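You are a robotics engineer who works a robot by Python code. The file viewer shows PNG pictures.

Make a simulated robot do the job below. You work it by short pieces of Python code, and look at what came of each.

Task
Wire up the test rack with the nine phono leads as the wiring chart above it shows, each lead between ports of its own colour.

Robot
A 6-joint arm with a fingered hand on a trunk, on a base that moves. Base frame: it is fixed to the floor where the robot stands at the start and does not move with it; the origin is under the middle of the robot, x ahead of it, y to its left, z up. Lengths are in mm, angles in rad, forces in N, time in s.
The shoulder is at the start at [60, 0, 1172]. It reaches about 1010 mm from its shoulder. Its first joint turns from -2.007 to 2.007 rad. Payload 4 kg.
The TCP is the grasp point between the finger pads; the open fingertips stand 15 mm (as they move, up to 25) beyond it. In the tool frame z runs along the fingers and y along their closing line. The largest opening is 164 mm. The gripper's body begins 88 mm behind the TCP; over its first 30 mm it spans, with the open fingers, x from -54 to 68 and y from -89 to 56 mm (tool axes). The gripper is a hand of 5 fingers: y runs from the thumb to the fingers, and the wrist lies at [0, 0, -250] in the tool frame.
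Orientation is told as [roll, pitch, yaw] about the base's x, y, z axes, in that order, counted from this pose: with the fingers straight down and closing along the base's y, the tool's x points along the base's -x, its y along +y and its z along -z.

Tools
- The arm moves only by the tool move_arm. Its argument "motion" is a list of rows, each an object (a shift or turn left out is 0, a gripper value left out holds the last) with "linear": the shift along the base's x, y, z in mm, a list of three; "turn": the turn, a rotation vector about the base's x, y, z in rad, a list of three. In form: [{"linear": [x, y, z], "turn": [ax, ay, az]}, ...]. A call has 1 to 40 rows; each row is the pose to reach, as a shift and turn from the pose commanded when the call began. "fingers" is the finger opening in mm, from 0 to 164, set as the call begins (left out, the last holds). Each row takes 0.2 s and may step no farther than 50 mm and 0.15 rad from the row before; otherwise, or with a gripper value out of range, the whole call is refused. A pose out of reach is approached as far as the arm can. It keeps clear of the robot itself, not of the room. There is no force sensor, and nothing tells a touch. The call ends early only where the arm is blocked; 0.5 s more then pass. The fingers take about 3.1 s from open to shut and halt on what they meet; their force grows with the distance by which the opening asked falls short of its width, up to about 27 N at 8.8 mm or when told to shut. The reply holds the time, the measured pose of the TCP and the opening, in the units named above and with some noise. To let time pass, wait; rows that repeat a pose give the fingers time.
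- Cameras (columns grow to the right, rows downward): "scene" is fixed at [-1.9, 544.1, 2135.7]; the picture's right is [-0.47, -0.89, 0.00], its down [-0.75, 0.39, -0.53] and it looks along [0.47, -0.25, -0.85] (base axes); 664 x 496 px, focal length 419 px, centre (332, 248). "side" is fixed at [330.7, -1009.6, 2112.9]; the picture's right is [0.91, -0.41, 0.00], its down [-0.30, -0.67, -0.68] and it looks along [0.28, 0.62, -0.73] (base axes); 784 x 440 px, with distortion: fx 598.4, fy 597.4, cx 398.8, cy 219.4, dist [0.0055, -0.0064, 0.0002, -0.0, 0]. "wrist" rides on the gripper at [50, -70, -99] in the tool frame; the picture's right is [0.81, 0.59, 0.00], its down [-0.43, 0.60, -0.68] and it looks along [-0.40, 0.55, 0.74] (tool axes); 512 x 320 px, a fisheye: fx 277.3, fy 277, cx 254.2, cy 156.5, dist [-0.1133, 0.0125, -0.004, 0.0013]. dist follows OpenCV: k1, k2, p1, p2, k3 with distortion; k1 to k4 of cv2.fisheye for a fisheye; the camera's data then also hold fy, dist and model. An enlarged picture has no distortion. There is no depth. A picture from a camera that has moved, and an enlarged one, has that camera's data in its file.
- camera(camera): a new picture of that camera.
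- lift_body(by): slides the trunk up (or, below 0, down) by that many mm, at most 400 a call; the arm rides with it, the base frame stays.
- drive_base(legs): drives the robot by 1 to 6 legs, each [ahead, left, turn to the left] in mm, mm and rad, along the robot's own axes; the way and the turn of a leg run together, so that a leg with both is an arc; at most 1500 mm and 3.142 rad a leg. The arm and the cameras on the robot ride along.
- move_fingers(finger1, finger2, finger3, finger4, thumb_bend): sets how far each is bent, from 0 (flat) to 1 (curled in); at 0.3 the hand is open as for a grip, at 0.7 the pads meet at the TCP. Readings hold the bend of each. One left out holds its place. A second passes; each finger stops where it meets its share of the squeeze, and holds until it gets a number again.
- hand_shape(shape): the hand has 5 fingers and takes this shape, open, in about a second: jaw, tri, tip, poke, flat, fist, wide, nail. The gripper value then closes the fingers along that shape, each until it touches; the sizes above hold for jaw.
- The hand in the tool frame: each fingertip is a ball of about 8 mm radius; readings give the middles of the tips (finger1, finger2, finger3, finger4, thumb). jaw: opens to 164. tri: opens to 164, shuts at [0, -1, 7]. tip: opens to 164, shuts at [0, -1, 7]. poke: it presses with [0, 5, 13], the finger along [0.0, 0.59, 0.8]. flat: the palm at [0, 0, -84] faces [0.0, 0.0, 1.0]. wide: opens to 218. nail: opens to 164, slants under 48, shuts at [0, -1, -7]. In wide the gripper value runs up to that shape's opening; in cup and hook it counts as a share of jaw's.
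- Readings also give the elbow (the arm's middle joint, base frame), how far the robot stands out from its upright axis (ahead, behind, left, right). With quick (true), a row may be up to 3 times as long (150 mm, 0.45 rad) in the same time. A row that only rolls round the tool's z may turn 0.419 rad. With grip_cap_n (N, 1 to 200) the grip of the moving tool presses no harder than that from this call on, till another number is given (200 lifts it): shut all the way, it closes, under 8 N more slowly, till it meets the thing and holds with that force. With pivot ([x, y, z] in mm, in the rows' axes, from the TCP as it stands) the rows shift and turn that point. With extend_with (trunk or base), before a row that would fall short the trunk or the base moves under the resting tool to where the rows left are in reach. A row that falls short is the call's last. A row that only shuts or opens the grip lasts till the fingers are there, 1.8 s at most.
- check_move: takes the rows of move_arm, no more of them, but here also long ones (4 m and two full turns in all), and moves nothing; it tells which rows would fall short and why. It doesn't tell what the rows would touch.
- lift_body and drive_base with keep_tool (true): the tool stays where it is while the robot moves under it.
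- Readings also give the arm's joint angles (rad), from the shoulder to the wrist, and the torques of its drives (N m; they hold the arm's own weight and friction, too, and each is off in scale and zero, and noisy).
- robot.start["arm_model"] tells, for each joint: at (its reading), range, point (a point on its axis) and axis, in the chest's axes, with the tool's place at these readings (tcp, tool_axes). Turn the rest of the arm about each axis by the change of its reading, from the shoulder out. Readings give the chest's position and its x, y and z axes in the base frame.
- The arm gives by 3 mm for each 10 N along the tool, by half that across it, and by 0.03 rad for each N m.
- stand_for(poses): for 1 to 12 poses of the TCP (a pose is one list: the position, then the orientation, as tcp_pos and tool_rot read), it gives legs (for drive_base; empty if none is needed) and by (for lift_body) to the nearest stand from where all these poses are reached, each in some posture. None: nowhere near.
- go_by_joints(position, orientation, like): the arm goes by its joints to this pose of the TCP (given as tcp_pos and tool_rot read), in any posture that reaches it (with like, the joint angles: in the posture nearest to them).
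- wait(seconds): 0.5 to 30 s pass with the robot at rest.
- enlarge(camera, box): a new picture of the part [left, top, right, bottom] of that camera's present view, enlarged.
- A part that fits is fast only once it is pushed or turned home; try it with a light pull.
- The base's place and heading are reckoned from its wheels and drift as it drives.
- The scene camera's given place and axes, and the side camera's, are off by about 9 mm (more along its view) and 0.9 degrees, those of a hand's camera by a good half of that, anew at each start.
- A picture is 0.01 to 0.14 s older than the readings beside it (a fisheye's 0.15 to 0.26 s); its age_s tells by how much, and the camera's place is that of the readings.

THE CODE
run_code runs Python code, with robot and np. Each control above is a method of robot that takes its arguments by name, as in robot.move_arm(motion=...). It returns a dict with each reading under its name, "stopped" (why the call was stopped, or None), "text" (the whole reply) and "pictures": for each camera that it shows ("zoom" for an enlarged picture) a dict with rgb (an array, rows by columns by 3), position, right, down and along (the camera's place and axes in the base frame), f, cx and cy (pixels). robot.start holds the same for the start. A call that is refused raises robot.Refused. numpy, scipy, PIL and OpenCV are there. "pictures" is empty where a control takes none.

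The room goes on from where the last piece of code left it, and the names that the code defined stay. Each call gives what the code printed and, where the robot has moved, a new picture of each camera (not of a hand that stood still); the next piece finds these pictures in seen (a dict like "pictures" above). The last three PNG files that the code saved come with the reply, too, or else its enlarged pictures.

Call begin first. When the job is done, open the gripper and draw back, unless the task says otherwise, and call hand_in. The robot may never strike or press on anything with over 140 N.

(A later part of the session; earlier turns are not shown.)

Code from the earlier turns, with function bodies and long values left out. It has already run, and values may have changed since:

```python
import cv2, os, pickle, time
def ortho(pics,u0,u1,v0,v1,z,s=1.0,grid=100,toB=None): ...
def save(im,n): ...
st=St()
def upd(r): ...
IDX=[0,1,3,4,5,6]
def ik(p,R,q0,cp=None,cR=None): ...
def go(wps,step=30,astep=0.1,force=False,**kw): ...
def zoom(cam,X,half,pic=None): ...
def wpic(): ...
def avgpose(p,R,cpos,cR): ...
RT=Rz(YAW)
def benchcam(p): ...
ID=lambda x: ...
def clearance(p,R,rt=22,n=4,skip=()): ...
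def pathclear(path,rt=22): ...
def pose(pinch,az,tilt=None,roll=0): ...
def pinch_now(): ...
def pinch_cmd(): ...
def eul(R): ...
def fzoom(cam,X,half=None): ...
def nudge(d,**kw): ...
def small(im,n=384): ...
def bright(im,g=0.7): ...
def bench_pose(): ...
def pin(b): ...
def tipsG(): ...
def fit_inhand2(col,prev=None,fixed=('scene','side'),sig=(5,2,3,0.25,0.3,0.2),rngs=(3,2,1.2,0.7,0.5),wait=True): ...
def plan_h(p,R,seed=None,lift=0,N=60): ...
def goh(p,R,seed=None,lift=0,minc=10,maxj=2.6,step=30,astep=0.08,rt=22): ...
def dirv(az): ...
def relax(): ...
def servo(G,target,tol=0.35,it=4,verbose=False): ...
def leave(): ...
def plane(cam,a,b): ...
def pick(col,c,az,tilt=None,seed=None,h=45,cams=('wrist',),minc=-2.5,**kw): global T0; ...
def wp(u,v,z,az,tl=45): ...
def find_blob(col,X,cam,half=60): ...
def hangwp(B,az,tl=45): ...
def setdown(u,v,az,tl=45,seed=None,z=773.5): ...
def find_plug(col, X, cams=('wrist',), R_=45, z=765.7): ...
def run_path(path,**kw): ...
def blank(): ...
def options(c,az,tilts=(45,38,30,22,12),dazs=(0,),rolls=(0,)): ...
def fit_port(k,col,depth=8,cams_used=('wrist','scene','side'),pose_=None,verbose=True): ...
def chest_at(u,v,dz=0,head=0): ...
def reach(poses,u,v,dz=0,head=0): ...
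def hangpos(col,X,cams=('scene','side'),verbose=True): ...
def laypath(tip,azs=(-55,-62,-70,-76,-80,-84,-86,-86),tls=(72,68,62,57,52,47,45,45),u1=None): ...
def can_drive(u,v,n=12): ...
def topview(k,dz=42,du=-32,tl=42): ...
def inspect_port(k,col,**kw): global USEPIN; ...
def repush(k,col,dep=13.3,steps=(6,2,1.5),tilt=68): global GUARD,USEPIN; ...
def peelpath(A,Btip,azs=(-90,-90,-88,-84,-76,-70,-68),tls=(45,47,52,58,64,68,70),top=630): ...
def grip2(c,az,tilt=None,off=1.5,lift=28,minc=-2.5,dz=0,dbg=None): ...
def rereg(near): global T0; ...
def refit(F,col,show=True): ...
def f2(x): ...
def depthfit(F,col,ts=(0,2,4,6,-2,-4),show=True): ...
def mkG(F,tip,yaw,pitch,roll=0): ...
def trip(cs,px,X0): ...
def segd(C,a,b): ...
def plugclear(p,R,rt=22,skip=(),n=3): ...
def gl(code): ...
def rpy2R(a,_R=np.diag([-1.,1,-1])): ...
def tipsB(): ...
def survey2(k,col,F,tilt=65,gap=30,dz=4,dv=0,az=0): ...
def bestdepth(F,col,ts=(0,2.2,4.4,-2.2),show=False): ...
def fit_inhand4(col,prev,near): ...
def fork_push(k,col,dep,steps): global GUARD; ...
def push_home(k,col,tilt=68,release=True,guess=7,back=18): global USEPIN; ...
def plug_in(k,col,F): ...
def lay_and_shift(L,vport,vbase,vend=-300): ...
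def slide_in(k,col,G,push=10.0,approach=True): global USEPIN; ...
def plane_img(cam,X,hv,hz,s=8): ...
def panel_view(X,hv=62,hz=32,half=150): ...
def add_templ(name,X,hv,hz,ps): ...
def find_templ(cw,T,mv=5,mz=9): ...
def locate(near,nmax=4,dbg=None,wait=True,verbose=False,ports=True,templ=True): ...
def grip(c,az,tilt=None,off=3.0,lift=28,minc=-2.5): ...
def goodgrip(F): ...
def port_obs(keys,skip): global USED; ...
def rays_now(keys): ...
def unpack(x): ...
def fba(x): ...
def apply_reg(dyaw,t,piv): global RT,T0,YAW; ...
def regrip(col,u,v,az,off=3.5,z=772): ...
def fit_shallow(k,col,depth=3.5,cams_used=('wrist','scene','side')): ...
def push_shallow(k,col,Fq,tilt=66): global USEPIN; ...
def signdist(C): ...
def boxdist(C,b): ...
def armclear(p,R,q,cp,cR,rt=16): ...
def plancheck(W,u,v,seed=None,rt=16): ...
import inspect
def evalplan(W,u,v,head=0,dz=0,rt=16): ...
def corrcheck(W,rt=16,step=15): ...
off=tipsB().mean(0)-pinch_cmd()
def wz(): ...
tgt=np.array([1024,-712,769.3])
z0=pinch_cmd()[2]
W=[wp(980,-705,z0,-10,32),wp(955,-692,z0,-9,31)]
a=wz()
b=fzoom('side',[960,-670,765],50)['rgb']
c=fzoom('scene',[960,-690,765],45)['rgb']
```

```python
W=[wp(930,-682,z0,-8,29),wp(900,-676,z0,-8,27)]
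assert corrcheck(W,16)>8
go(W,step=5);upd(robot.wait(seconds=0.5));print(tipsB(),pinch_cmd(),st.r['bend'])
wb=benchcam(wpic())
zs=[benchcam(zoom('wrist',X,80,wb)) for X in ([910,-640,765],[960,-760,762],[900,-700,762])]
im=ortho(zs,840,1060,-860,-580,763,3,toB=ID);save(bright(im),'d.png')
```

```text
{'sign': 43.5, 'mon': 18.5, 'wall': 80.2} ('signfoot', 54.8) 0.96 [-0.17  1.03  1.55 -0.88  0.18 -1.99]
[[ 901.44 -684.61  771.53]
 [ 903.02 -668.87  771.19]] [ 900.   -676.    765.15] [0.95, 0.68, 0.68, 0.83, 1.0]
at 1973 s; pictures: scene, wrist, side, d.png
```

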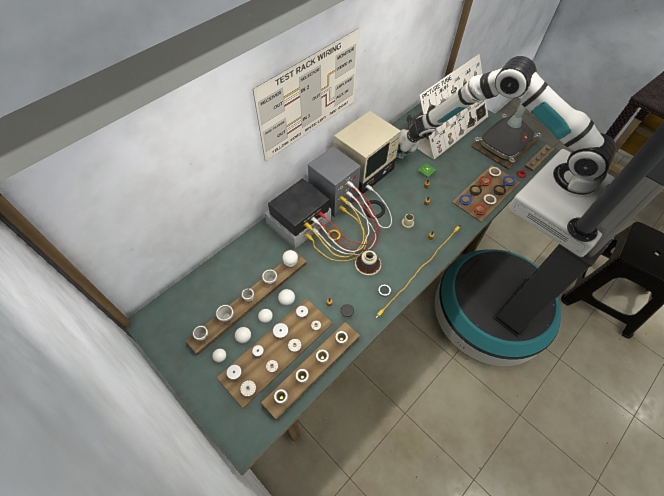

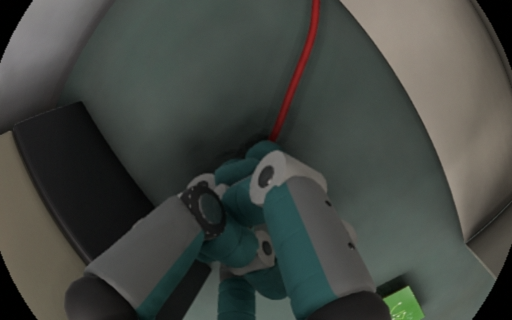

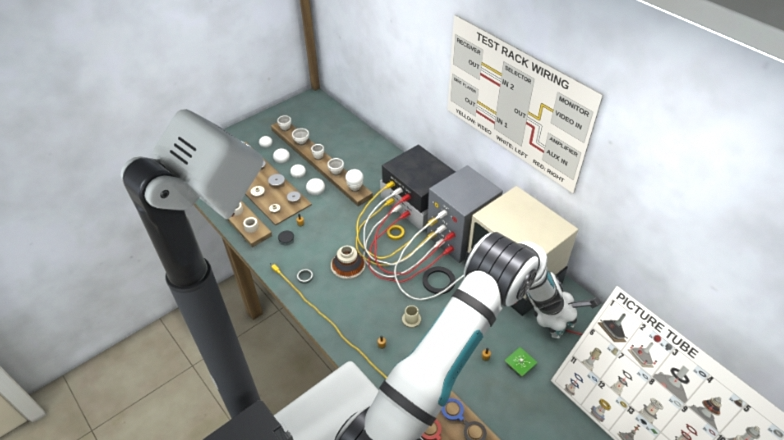

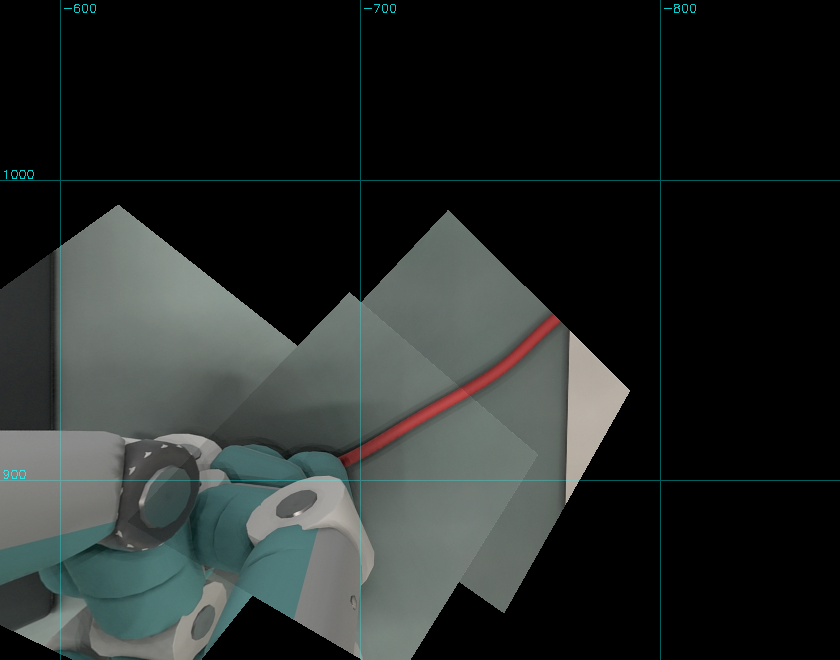

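```python
W=[wp(903,-676,790,-8,27),wp(880,-674,815,-8,27),wp(850,-672,825,-8,27)]
assert corrcheck(W,16)>5
go(W,step=10);upd(robot.wait(seconds=0.6))
F=find_plug('R',(890,-660),cams=('wrist',),R_=45);save(F['img'],'a.png')
wb=benchcam(wpic())
zs=[benchcam(zoom('wrist',X,80,wb)) for X in ([910,-640,765],[930,-740,762],[880,-700,762])]
im=ortho(zs,820,1040,-860,-580,763,3,toB=ID);save(bright(im),'d.png')
```

```text
{'sign': 14.1, 'mon': 17.4, 'wall': 99} ('green', 65.9) 0.78 [-0.19  0.81  1.79 -1.01  0.17 -1.85]
coarse 1.0 [ 898.  -632.   765.7] 102
plug [ 897.8  -633.63  765.47] ypr [103.68  -3.02   0.76] [81] 76
at 1977 s; pictures: scene, wrist, side, a.png, d.png
```

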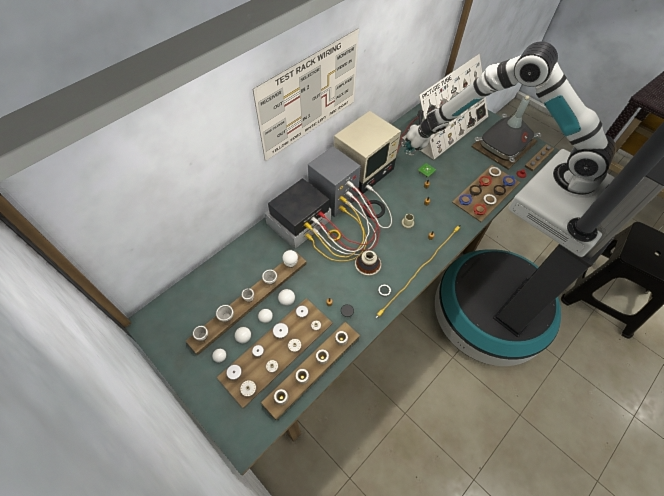

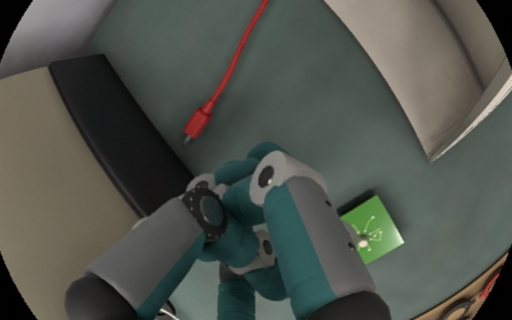

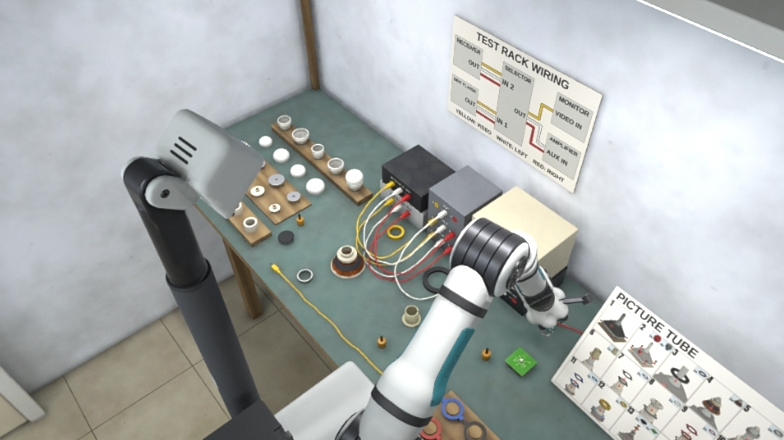

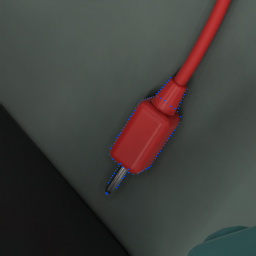

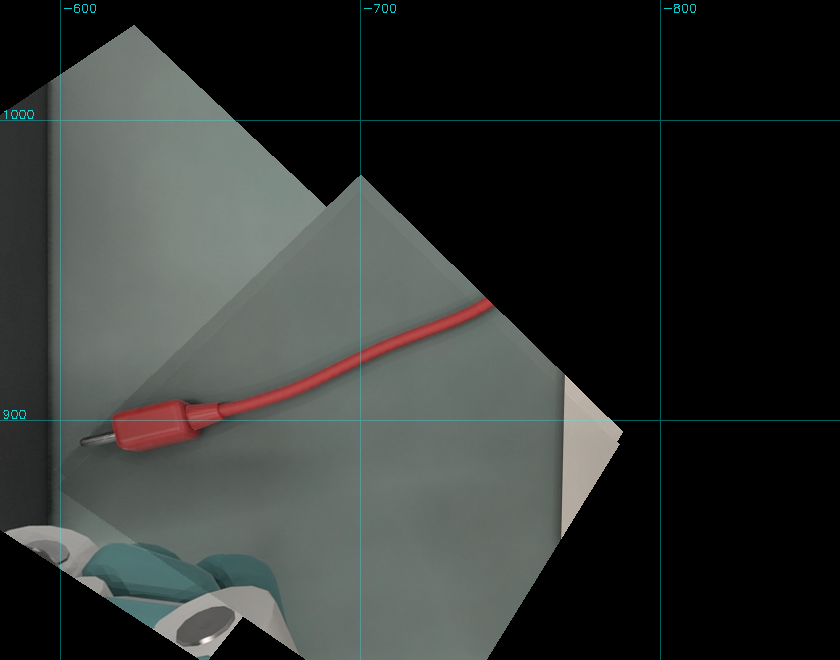

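```python
W=[wp(916,-672,790,-4,27),wp(916,-672,776,-4,27)]
W2=[wp(880,-670,z0,-4,25),wp(850,-664,z0,-4,23),wp(828,-650,z0,-4,22)]
assert corrcheck(W+[wp(916,-672,z0,-4,27)]+W2,16)>4
go(W,step=12);upd(robot.wait(seconds=0.5));off=tipsB().mean(0)-pinch_cmd();print(off)
z0=769.0-off[2];go([wp(916,-672,z0,-4,27)],step=3);upd(robot.wait(seconds=0.5));print(tipsB())
W2=[wp(880,-670,z0,-4,25),wp(850,-664,z0,-4,23),wp(828,-650,z0,-4,22)]
go(W2,step=5);upd(robot.wait(seconds=0.5));print(tipsB(),pinch_cmd(),st.r['bend'])
save(wz(),'d.png')
```

```text
{'sign': 17.3, 'mon': 10.4, 'wall': 94.3} ('green', 10.8) 0.6 [-0.22  0.93  1.74 -0.8   0.15 -2.08]
[ 4.94 -0.03  3.78]
[[ 920.34 -680.65  769.33]
 [ 920.73 -665.84  769.2 ]]
[[ 832.5  -657.92  769.54]
 [ 828.89 -643.93  768.66]] [ 828.   -650.    765.22] [0.95, 0.68, 0.67, 0.83, 1.0]
at 1986 s; pictures: scene, wrist, side, d.png
```

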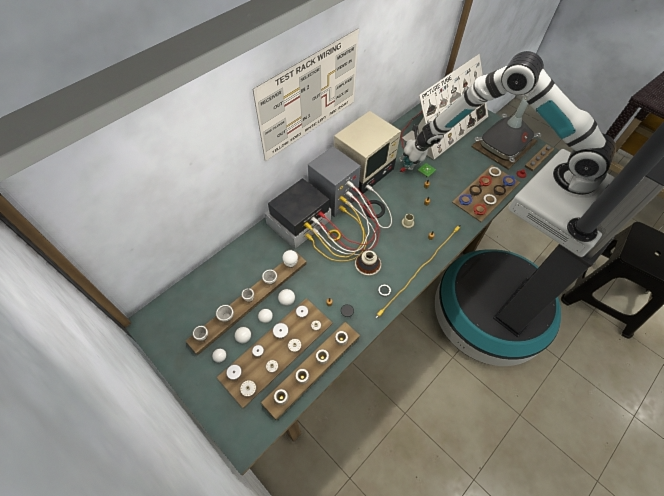

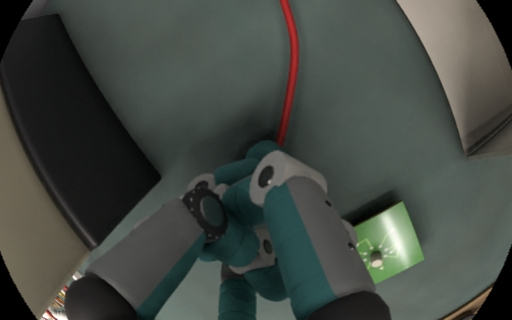

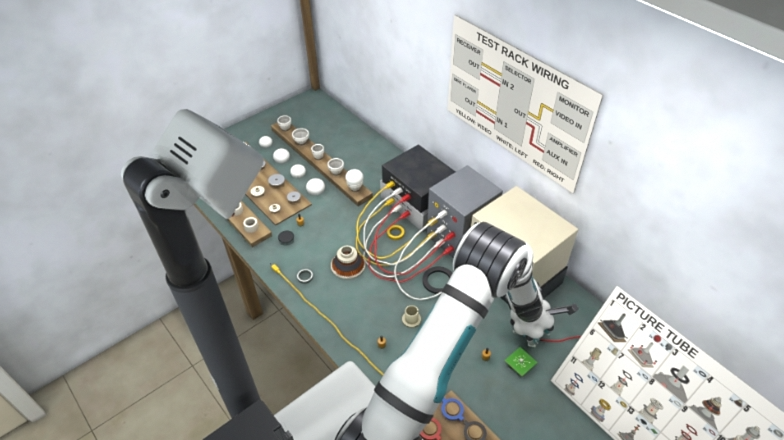

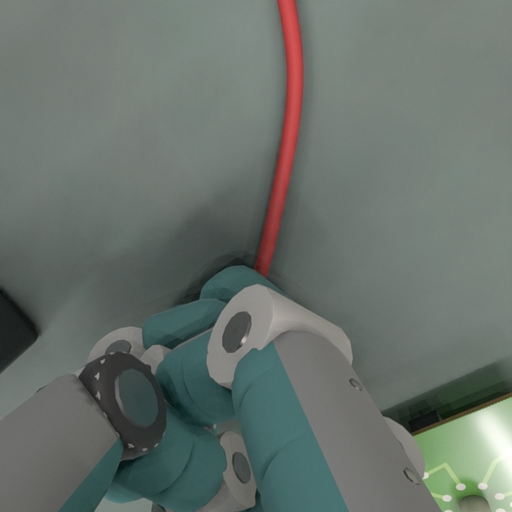

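```python
W2=[wp(808,-622,z0,-4,20),wp(785,-590,z0,-4,18),wp(768,-575,z0,-4,17)]
print(corrcheck(W2,16))
a=fzoom('scene',[810,-620,765],42)['rgb'];save(bright(a),'a.png');blank()
```

```text
{'sign': 48.1, 'mon': 10.4, 'wall': 99} ('green', 2.4) 0.77 [-0.37  0.89  1.8  -0.61  0.22 -2.11]
10.4
at 1986 s; pictures: a.png, d.png
```

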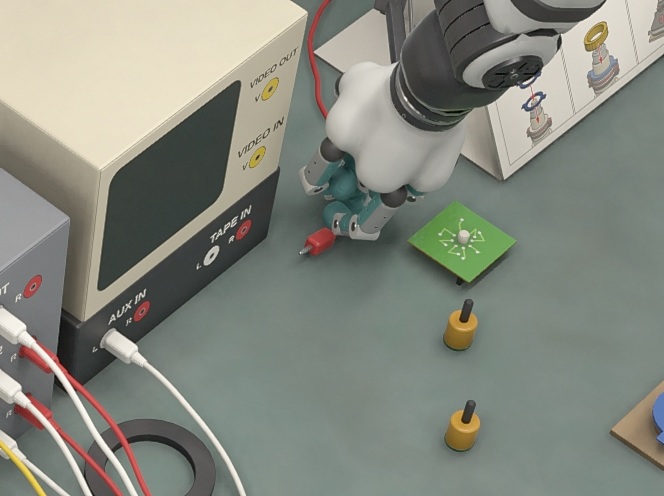

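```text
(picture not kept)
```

```python
W2=[wp(820,-630,z0,-2,21),wp(806,-603,z0,0,19),wp(785,-578,z0,0,17),wp(762,-570,z0,0,16)]
m=corrcheck(W2,16)
for w in W2: print(clearance(*w,16,4))
```

```text
{'sign': 50.4, 'mon': 8.4, 'wall': 99} ('green', 6.2) 0.66 [-0.38  0.89  1.8  -0.5   0.21 -2.29]
[('table', -1.6), ('green', 6.2), ('mon', 11.7), ('pot3', 63.9)]
[('table', -1.8), ('mon', 11.1), ('green', 19.0), ('pot3', 53.2)]
[('table', -1.9), ('mon', 25.9), ('pot3', 36.4), ('green', 42.4)]
[('table', -2.0), ('pot3', 18.7), ('mon', 29.6), ('green', 50.0)]
at 1986 s; pictures: none, as the robot has not moved
```

```python
go(W2,step=5);upd(robot.wait(seconds=0.5));print(tipsB(),pinch_cmd(),st.r['bend'])
a=fzoom('scene',[770,-560,765],42)['rgb']
go([wp(765,-570,790,0,16)],step=8);go([wp(725,-560,850,0,20)],step=15);upd(robot.wait(seconds=0.6))
F=find_plug('R',(760,-535),cams=('wrist',),R_=45);save(np.hstack([small(bright(a),400),small(F['img'],400)]),'a.png');blank()
```

```text
[[ 763.6  -577.1   769.28]
 [ 762.48 -561.4   768.52]] [ 762.   -570.    765.22] [0.95, 0.67, 0.66, 0.83, 1.0]
coarse 1.0 [ 733.  -534.5  765.7] 114
plug [ 732.63 -535.47  765.78] ypr [115.73  -3.1    2.44] [84] 76
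at 1995 s; pictures: scene, wrist, side, a.png, d.png
```

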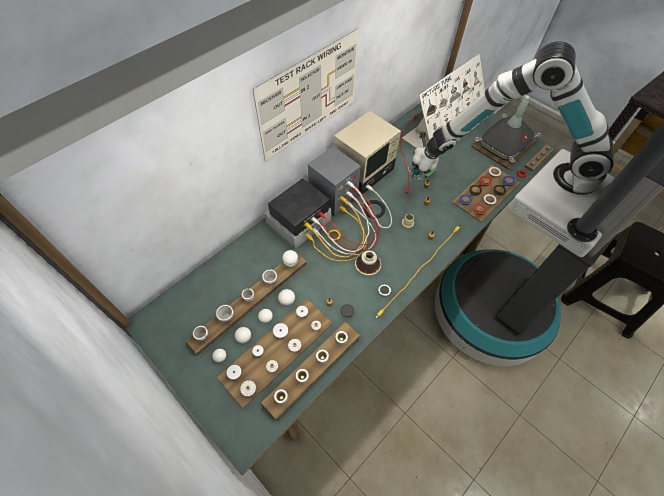

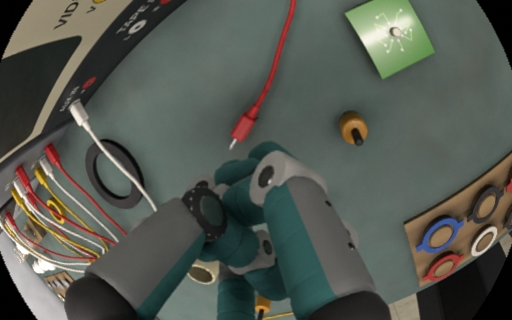

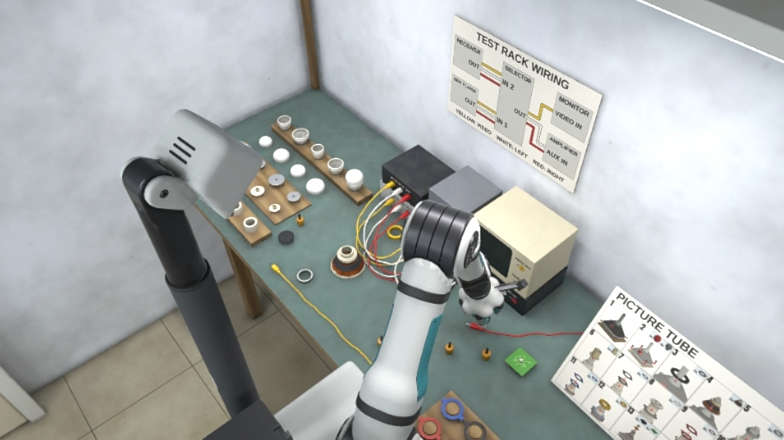

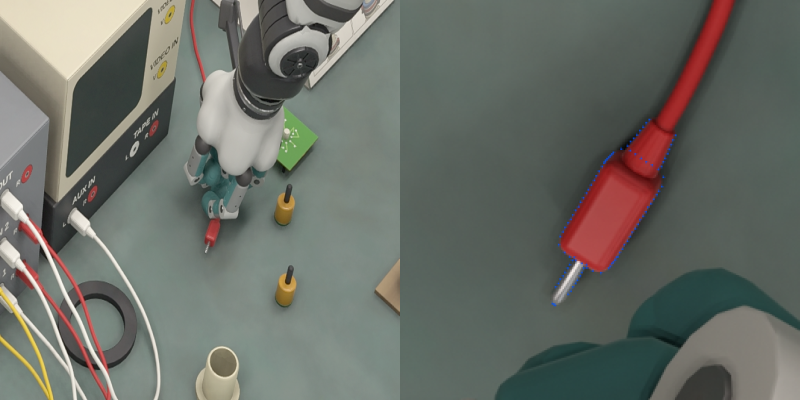

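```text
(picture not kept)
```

```python
c=F['c'].copy();c[2]=765.7;az=F['az']
options(c,az,(45,38),(0,-10))
for bu,bv in [(174,-754),(174,-700),(120,-754),(60,-754),(200,-780)]:
    W=[pose(c+[0,0,4.5]-3.5*dirv(az),az,np.radians(45)),pose(c-22*dirv(az)+[0,0,50],az,np.radians(45))]
    print((bu,bv),evalplan(W,bu,bv,rt=26))
print(st.q)
```

```text
45 0 0 [('pot3', 17.2), ('mon', 34.6)] [(array([-0.12,  1.12,  1.49,  0.88,  1.06,  0.59]), 0.36)]
45 -10 0 [('pot3', 7.8), ('green', 36.1)] [(array([-0.11,  1.07,  1.6 ,  1.02,  0.96,  0.58]), 0.46)]
38 0 0 [('pot3', 17.4), ('mon', 38.7)] [(array([-0.16,  1.06,  1.55,  0.82,  0.94,  0.65]), 0.47)]
38 -10 0 [('pot3', 9.4), ('green', 45.3)] [(array([-0.15,  1.02,  1.64,  0.96,  0.85,  0.66]), 0.57)]
(174, -754) [{'q0': array([-0.11,  1.12,  1.49,  0.87,  1.06,  0.59]), 'q1': array([-0.08,  1.02,  1.52,  0.83,  1.11,  0.62]), 'm': 0.3, 'e': 0.0, 's6': 1.06, 'jump': 0.09, 'sign': 34.6, 'mon': 28.0, 'wall': 99}, {'q0': array([-0.11,  1.12,  1.49, -2.27, -1.06, -2.56]), 'q1': array([-0.08,  1.02,  1.52, -2.31, -1.11, -2.52]), 'm': 0.3, 'e': 0.0, 's6': 1.06, 'jump': 0.09, 'sign': 34.6, 'mon': 28.0, 'wall': 99}]
(174, -700) [{'q0': array([-0.02,  1.11,  1.5 ,  0.81,  1.09,  0.54]), 'q1': array([0.01, 1.02, 1.53, 0.77, 1.15, 0.58]), 'm': 0.27, 'e': 0.0, 's6': 1.09, 'jump': 0.09, 'sign': 34.6, 'mon': 28.0, 'wall': 99}, {'q0': array([-0.02,  1.11,  1.5 , -2.33, -1.09, -2.6 ]), 'q1': array([ 0.01,  1.02,  1.53, -2.37, -1.15, -2.56]), 'm': 0.27, 'e': 0.0, 's6': 1.09, 'jump': 0.09, 'sign': 34.6, 'mon': 28.0, 'wall': 99}]
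(120, -754) [{'q0': array([-0.1 ,  1.22,  1.24,  0.82,  1.16,  0.7 ]), 'q1': array([-0.07,  1.14,  1.28,  0.78,  1.21,  0.72]), 'm': 0.21, 'e': 0.0, 's6': 1.16, 'jump': 0.09, 'sign': 34.6, 'mon': 28.0, 'wall': 99}, {'q0': array([-0.1 ,  1.22,  1.24, -2.33, -1.16, -2.44]), 'q1': array([-0.07,  1.14,  1.28, -2.36, -1.21, -2.42]), 'm': 0.21, 'e': 0.0, 's6': 1.16, 'jump': 0.09, 'sign': 34.6, 'mon': 28.0, 'wall': 99}]
(60, -754) [{'q0': array([-0.09,  1.39,  0.88,  0.76,  1.3 ,  0.84]), 'q1': array([-0.07,  1.31,  0.92,  0.74,  1.34,  0.85]), 'm': 0.07, 'e': 0.0, 's6': 1.3, 'jump': 0.09, 'sign': 34.6, 'mon': 28.0, 'wall': 99}, {'q0': array([-0.09,  1.39,  0.88, -2.38, -1.3 , -2.3 ]), 'q1': array([-0.07,  1.31,  0.92, -2.4 , -1.34, -2.29]), 'm': 0.07, 'e': 0.0, 's6': 1.3, 'jump': 0.09, 'sign': 34.6, 'mon': 28.0, 'wall': 99}]
(200, -780) [{'q0': array([-0.16,  1.08,  1.58,  0.93,  1.01,  0.56]), 'q1': array([-0.13,  0.98,  1.61,  0.88,  1.06,  0.6 ]), 'm': 0.36, 'e': 0.0, 's6': 1.01, 'jump': 0.1, 'sign': 34.6, 'mon': 28.0, 'wall': 99}, {'q0': array([-0.16,  1.08,  1.58, -2.21, -1.01, -2.59]), 'q1': array([-0.13,  0.98,  1.61, -2.26, -1.06, -2.54]), 'm': 0.36, 'e': 0.0, 's6': 1.01, 'jump': 0.1, 'sign': 34.6, 'mon': 28.0, 'wall': 99}]
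[-0.44  0.61  0.    2.04 -0.68  0.23 -2.05]
at 1995 s; pictures: none, as the robot has not moved
```

```python
def hcheck(p,R,seed,lift=0,rt=24):
    ps,qb=plan_h(p,R,seed,lift);q=st.q.copy();cl=dict(sign=99,mon=99,wall=99)
    for p_,R_ in ps[::2]:
        q,e,m=ik(p_,R_,q);a=armclear(p_,R_,q,st.cp,st.cR,rt)
        for k in cl: cl[k]=min(cl[k],a[k])
    print(cl,pathclear(ps[::2],rt)[:2],qb[IDX].round(2));return min(cl.values())
pin(0.605)
sd=[-0.1,1.05,0,1.5,-2.3,-1.1,-2.5]
P=pose(c-22*dirv(az)+[0,0,85],az,np.radians(45))
assert hcheck(*P,sd)>15
goh(*P,seed=sd);go([pose(c-22*dirv(az)+[0,0,50],az,np.radians(45))]);upd(robot.wait(seconds=0.6))
F=find_plug('R',c[:2],cams=('wrist',),R_=20);save(F['img'],'d.png');print(st.q)
```

```text
{'sign': 51.0, 'mon': 30.9, 'wall': 99} [('mon', 30.9), ('pot3', 53.1)] [-0.09  0.95  1.56 -2.33 -1.14 -2.48]
coarse 0.83 [ 731.13 -533.47  765.7 ] 126
plug [ 732.23 -535.24  765.78] ypr [116.3   -0.18  -0.09] [62] 55
[-0.09  1.02  0.    1.53 -2.32 -1.11 -2.52]
at 2005 s; pictures: scene, wrist, side, d.png
```

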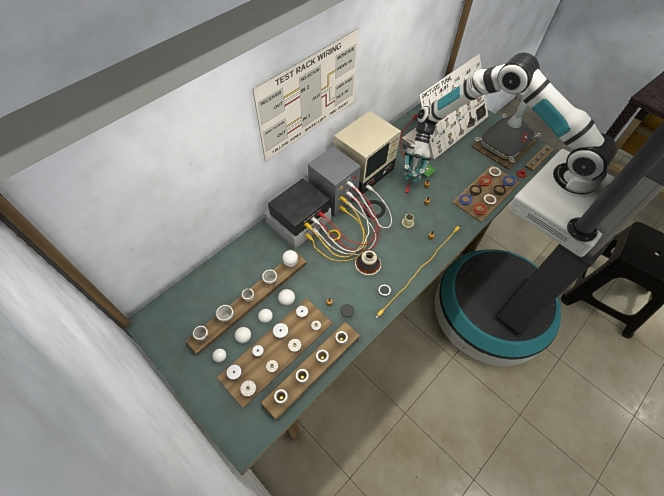

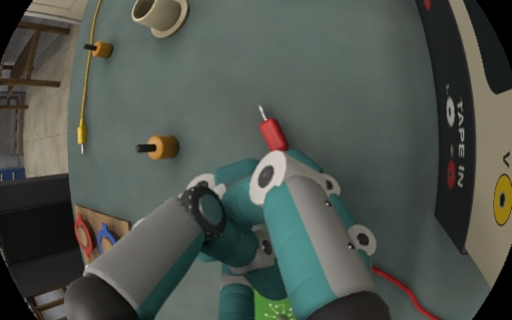

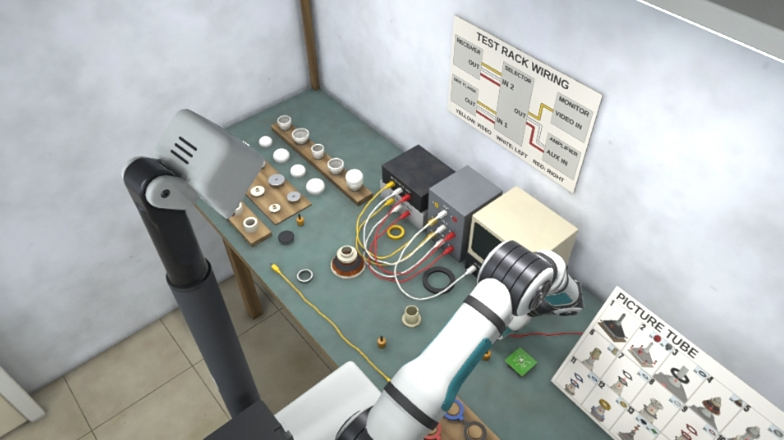

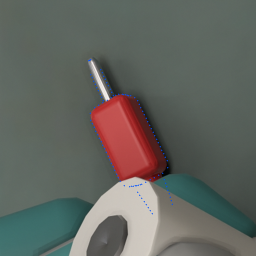

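```python
c=F['c'].copy();c[2]=765.7;az=F['az']
grip(c,az,off=3.5)
F=fit_inhand2('R',None,fixed=());print(goodgrip(F));save(small(F['img'],400),'d.png')
```

```text
sag [-1.2  -0.38  0.35]
tightened
tips [-10.2  -6.3   6.3  10.5 -16.7   8.8] -> [-17.4 -14.9   8.5   5.7 -15.1   5.7] gap 23.3
 wrist only: tip [26.75  3.06 -8.28] [ 8.32  5.47 -0.94] 17 16
in hand: centre-mid [ 0.03 -6.25 -8.12] tip [26.75  3.06 -8.28] yaw,pitch(down+),roll [ 8.32  5.47 -0.94] n [17] 16
False
at 2018 s; pictures: scene, wrist, side, d.png
```

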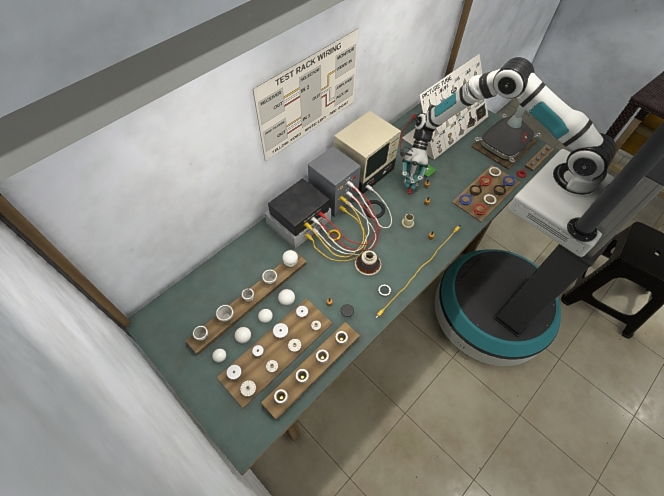

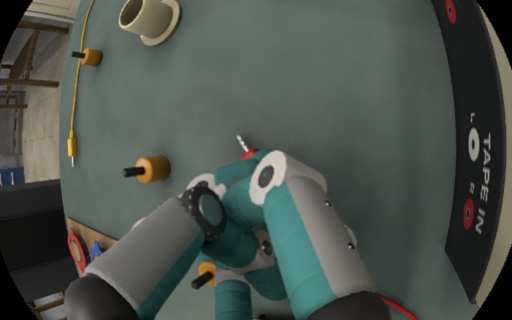

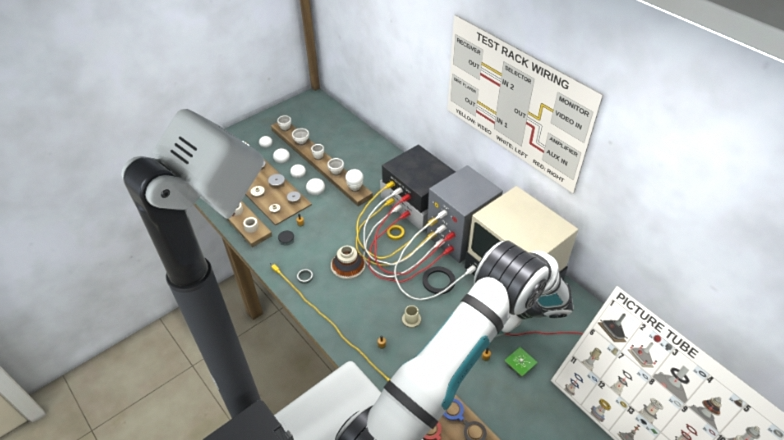

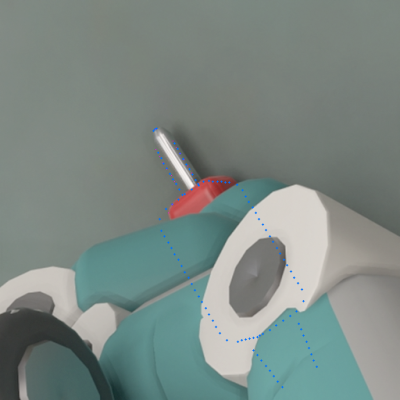

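```python
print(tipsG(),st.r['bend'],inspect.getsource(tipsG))
a=fzoom('scene',pinch_cmd(),30)['rgb'];b=fzoom('side',pinch_cmd(),36)['rgb']
save(np.hstack([small(bright(a),496),small(bright(b),496)]),'a.png');blank()
```

```text
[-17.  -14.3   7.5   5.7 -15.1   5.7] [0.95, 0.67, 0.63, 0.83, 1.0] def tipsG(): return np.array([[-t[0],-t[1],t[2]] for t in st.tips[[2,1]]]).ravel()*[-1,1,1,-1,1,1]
at 2018 s; pictures: a.png, d.png
```

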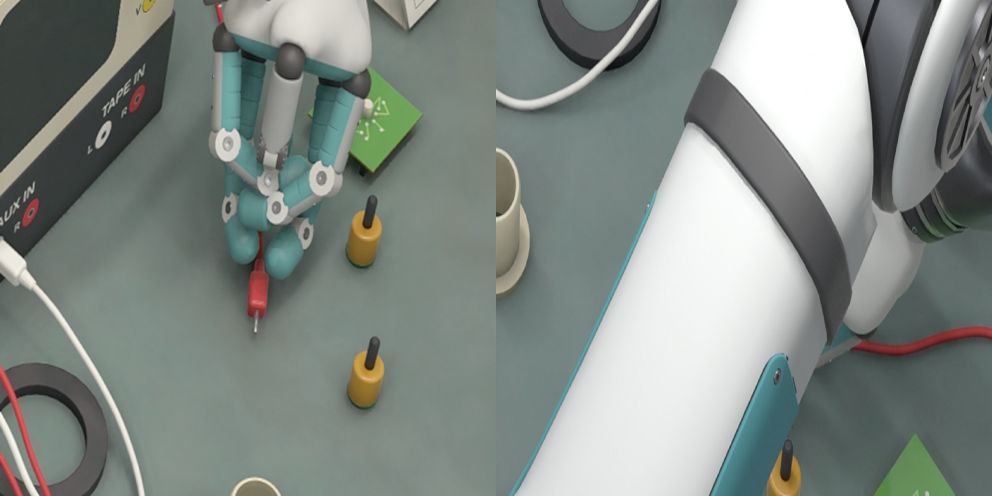

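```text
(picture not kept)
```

```python
pin(0.58);upd(robot.wait(seconds=0.6));print(tipsG(),st.r['bend'])
pin(0.605);upd(robot.wait(seconds=0.6));print(tipsG(),st.r['bend'],st.tips)
go([pose(c-22*dirv(az)+[0,0,50],az,np.radians(45))]);upd(robot.wait(seconds=0.6))
F=find_plug('R',c[:2],cams=('wrist',),R_=20);save(F['img'],'d.png')
pt,Rt=bench_pose();print(eul(Rt.T@RT.T@st.cmdR),pinch_now()-pinch_cmd(),tipsB())
```

```text
[-19.3 -28.3   7.2  20.6 -27.8   7.4] [0.95, 0.57, 0.57, 0.83, 1.0]
[-17.2 -22.9   7.2  17.2 -23.5   6.8] [0.95, 0.6, 0.6, 0.83, 1.0] [[-18.1   5.3 -36.8]
 [ 17.2  23.5   6.8]
 [-17.2  22.9   7.2]
 [  7.7   4.2 -13.6]
 [  0.6  32.8 -52.4]]
coarse 0.79 [ 720.23 -535.74  765.7 ] 138
plug [ 721.52 -537.27  765.68] ypr [126.07  -0.03   0.  ] [64] 52
[-0.18  0.17 -0.11] [-3.31  0.21  1.92] [[ 755.29 -552.15  812.8 ]
 [ 724.13 -566.75  813.09]]
at 2023 s; pictures: scene, wrist, side, d.png
```

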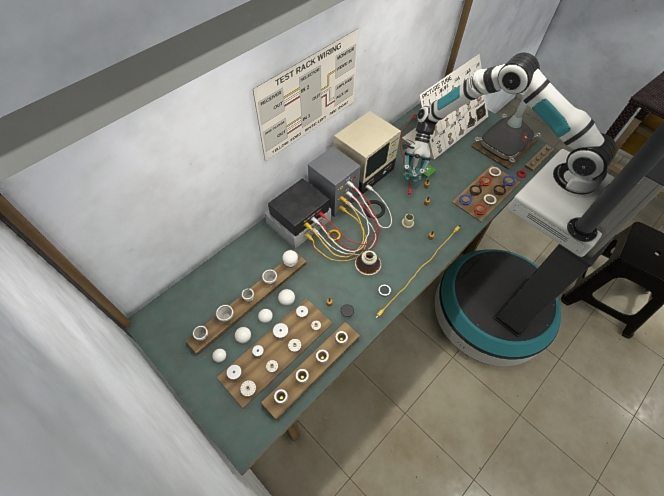

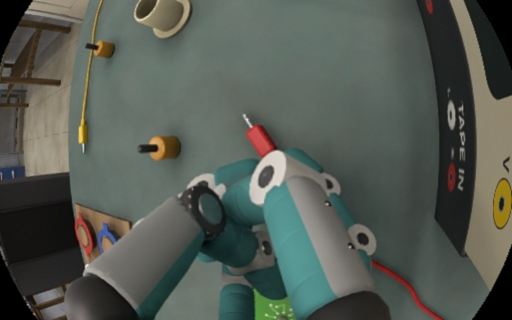

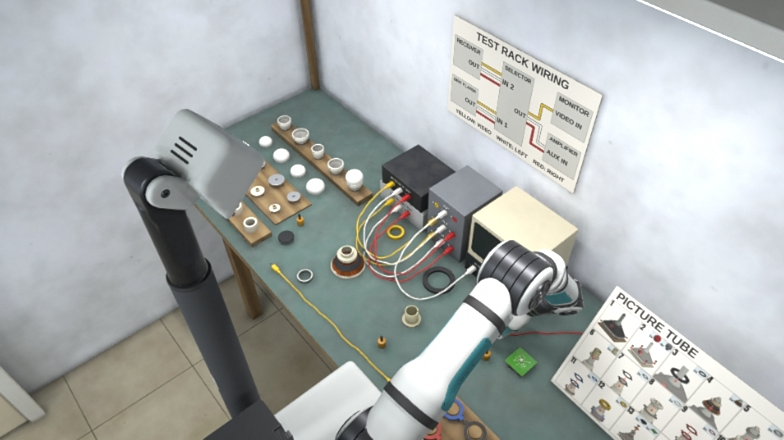

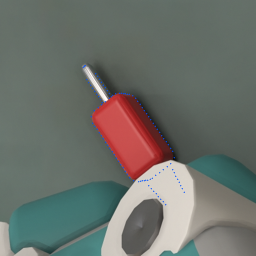

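```python
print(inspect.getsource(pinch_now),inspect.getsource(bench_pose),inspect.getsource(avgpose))
c=F['c'].copy();c[2]=765.7;az=F['az']-np.radians(4)
P=pose(c+[0,0,4.9]-3.5*dirv(az),az,np.radians(45));print(clearance(*P,26,4),evalplan([P],174,-754,rt=26))
def meas_pinch(n=4):
    xs=[]
    for i in range(n):
        upd(robot.wait(seconds=0.5));xs.append(pinch_now())
    return np.mean(xs,0),np.std(xs,0)
b=c-3.5*dirv(az)
go([pose(b+[0,0,22],az,np.radians(45))],step=12)
m,s=meas_pinch();print(m-pinch_cmd(),s)
blank()
```

```text
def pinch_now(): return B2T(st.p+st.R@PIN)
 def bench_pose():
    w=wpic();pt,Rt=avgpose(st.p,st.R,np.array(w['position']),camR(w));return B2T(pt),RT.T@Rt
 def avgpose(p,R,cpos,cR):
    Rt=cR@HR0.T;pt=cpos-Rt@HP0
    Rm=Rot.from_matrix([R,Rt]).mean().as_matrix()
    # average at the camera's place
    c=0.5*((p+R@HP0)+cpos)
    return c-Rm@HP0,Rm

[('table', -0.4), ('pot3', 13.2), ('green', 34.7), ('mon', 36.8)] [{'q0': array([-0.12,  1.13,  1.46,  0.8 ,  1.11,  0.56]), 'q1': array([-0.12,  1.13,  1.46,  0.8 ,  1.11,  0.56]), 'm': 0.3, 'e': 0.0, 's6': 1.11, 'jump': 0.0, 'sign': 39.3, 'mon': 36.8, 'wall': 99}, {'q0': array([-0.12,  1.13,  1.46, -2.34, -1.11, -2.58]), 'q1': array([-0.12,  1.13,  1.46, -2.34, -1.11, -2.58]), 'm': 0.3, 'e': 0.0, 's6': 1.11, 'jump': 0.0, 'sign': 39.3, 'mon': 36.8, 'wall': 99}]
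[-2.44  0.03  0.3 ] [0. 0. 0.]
at 2026 s; pictures: scene, wrist, side, d.png
```

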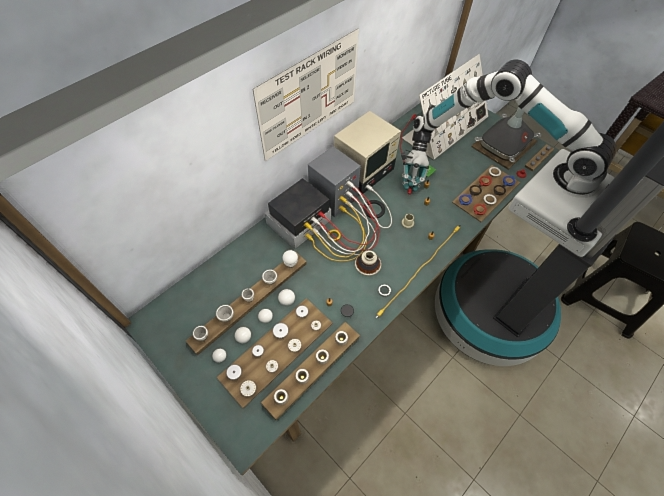

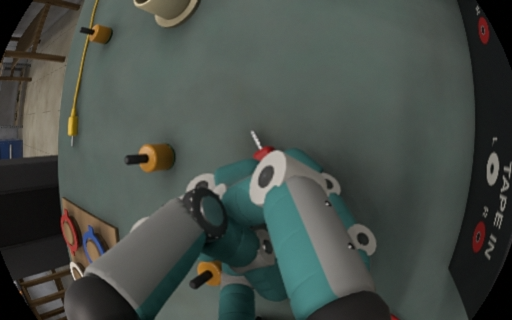

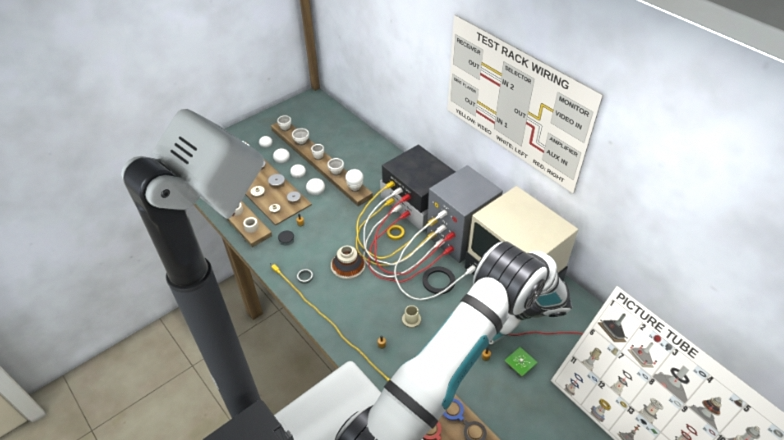

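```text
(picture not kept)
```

```python
def grip3(col,c,az,off=3.5,lift=28,e0=None,tilt=np.radians(45)):
    d=dirv(az);b=c-off*d
    cl=[x for x in clearance(*pose(b+[0,0,4.5],az,tilt),26) if x[0]!='table'];assert cl[0][1]>-2,cl
    if abs(st.r['bend'][1]-0.605)>0.012 or abs(st.r['bend'][2]-0.605)>0.012: pin(0.605)
    go([pose(b+[0,0,22],az,tilt)],step=12);upd(robot.wait(seconds=0.5));es=[pinch_cmd()-pinch_now()]
    if e0 is not None: es.append(np.array(e0,float))
    go([pose(b+np.mean(es,0)*[1,1,0]+[0,0,14],az,tilt)],step=6);upd(robot.wait(seconds=0.5));es.append(pinch_cmd()-pinch_now())
    go([pose(b+np.mean(es,0)*[1,1,0.5]+[0,0,9],az,tilt)],step=6);pin(0.625);es.append(pinch_cmd()-pinch_now())
    e=np.clip(np.mean(es,0),-4,4);print('offsets',np.round(es,1).tolist());b=b+e*[1,1,0.8]
    go([pose(b+[0,0,4.9],az,tilt)],step=6)
    for b_ in (0.64,0.655,0.67): pin(b_)
    upd(robot.wait(seconds=2));t1=tipsG()
    go([pose(b+[0,0,7],az,tilt)],step=3);t=tipsG()
    if max(-t[1],-t[4])>14.5: pin(0.668);upd(robot.wait(seconds=1));print('tightened')
    go([pose(b+[0,0,lift],az,tilt)],step=10)
    t=tipsG();print('tips',t1,'->',t,'gap',round(float(np.linalg.norm(st.tips[1]-st.tips[2])),1))
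grip3('R',c,az,e0=[3.3,-0.2,-1.9])
F=fit_inhand2('R',None,fixed=());print(goodgrip(F))
a=fzoom('scene',pinch_cmd(),30)['rgb'];save(np.hstack([small(F['img'],400),small(bright(a),400)]),'d.png')
```

```text
offsets [[2.4, -0.0, -0.3], [3.3, -0.2, -1.9], [3.1, 1.1, -0.2], [1.1, -0.4, -0.3]]
tips [-12.5 -13.5  10.8  12.7 -13.3   9.7] -> [-12.5 -13.5  10.8  12.7 -13.3   9.7] gap 25.2
 wrist only: tip [36.15 -1.05  1.09] [ 1.55 -4.24  5.23] 41 41
in hand: centre-mid [ 5.63 -1.64 -1.39] tip [36.15 -1.05  1.09] yaw,pitch(down+),roll [ 1.55 -4.24  5.23] n [41] 41
True
at 2038 s; pictures: scene, wrist, side, d.png
```

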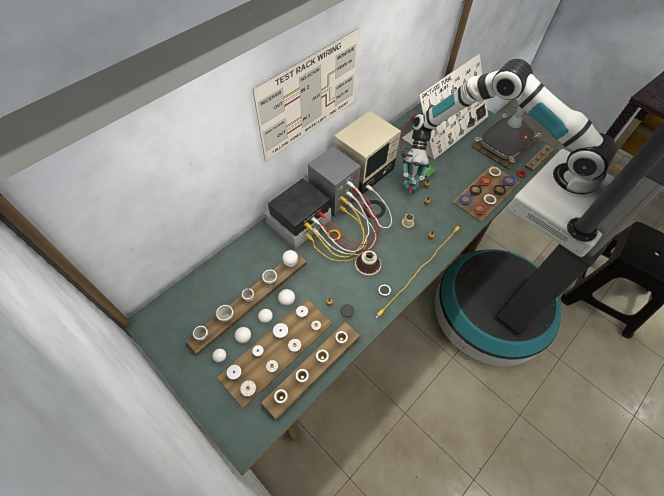

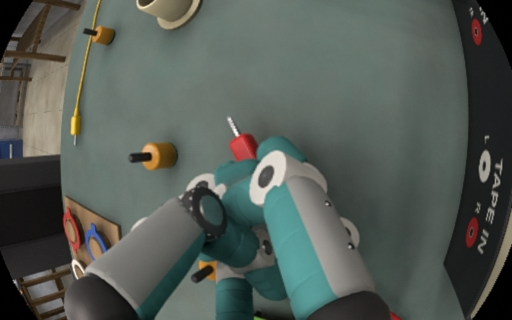

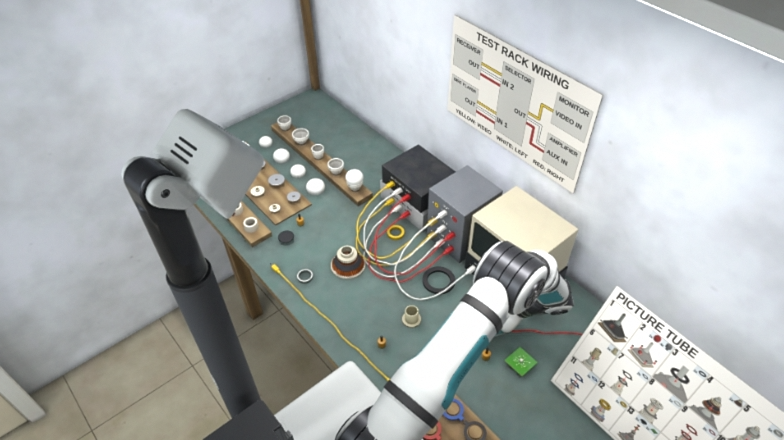

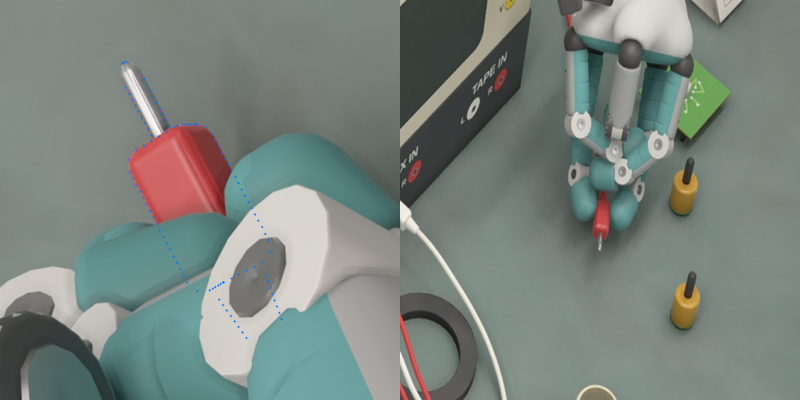

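```python
W=[wp(735,-552,850,112,45),wp(765,-578,950,95,45),wp(800,-610,1030,70,45)]
assert corrcheck(W,18)>12
go(W,step=20);print(st.q,tipsG())
for P in (wp(880,-645,1110,-20,58),wp(945,-665,1180,-25,62),wp(950,-665,1300,-25,68)):
    print(reach([P],174,-754))
blank()
```

```text
{'sign': 46.3, 'mon': 35.6, 'wall': 99} ('pot3', 26.6) 0.3 [ 0.02  0.44  1.89 -2.06 -0.86 -2.01]
[ 0.02  0.43  0.    1.9  -2.06 -0.86 -2.01] [-12.5 -13.5  10.8  12.7 -13.3   9.7]
[[([-0.38, 0.33, 1.94, -1.57, 0.61, -1.12], 0.62), ([-0.38, 0.33, 1.95, 1.57, -0.61, 2.02], 0.62)]]
[[([-0.34, 0.4, 1.69, 1.73, -0.68, 1.81], 0.71), ([-0.34, 0.4, 1.69, -1.41, 0.68, -1.34], 0.71)]]
[[([-0.36, 0.3, 1.58, 1.81, -0.75, 1.61], 0.61), ([-0.36, 0.3, 1.58, -1.33, 0.75, -1.53], 0.61)]]
at 2041 s; pictures: scene, wrist, side, d.png
```

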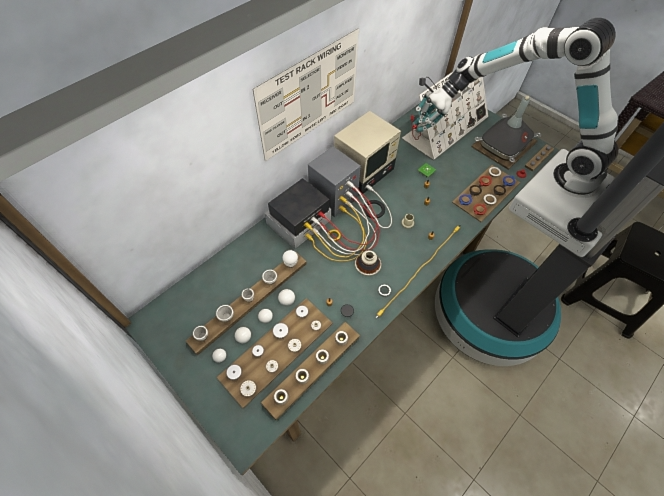

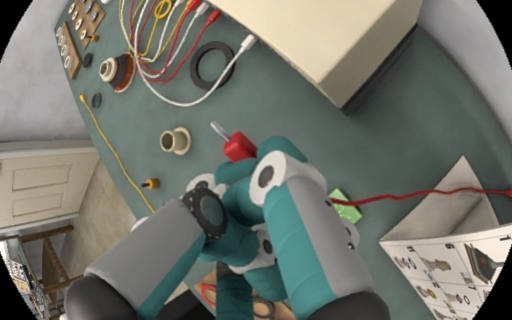

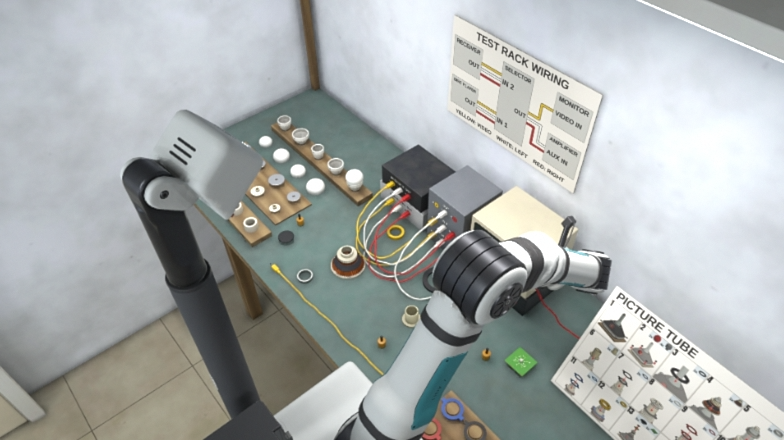

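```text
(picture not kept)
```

```python
z=robot.enlarge(camera='wrist',box=[392,140,512,240])['pictures']['zoom'];a=z['rgb']
sd=[-0.38,0.33,0,1.94,-1.57,0.61,-1.12]
P=wp(905,-660,1090,-20,52)
assert hcheck(*P,sd,rt=18)>15
goh(*P,seed=sd);upd(robot.wait(seconds=1));print(st.q,tipsG())
wb=benchcam(wpic());b=zoom('wrist',[970,-830,765],80,wb)['rgb'];c_=fzoom('scene',[960,-780,800],45)['rgb']
save(np.hstack([small(bright(a),450),small(bright(b),450),small(bright(c_),450)]),'d.png')
```

```text
{'sign': 99, 'mon': 65.8, 'wall': 99} [('mon', 65.8), ('wall', 141.2)] [-0.32  0.4   1.83 -1.36  0.52 -1.35]
[-0.32  0.39  0.    1.85 -1.37  0.52 -1.35] [-12.5 -13.5  10.8  12.7 -13.3   9.7]
at 2048 s; pictures: scene, wrist, side, d.png
```

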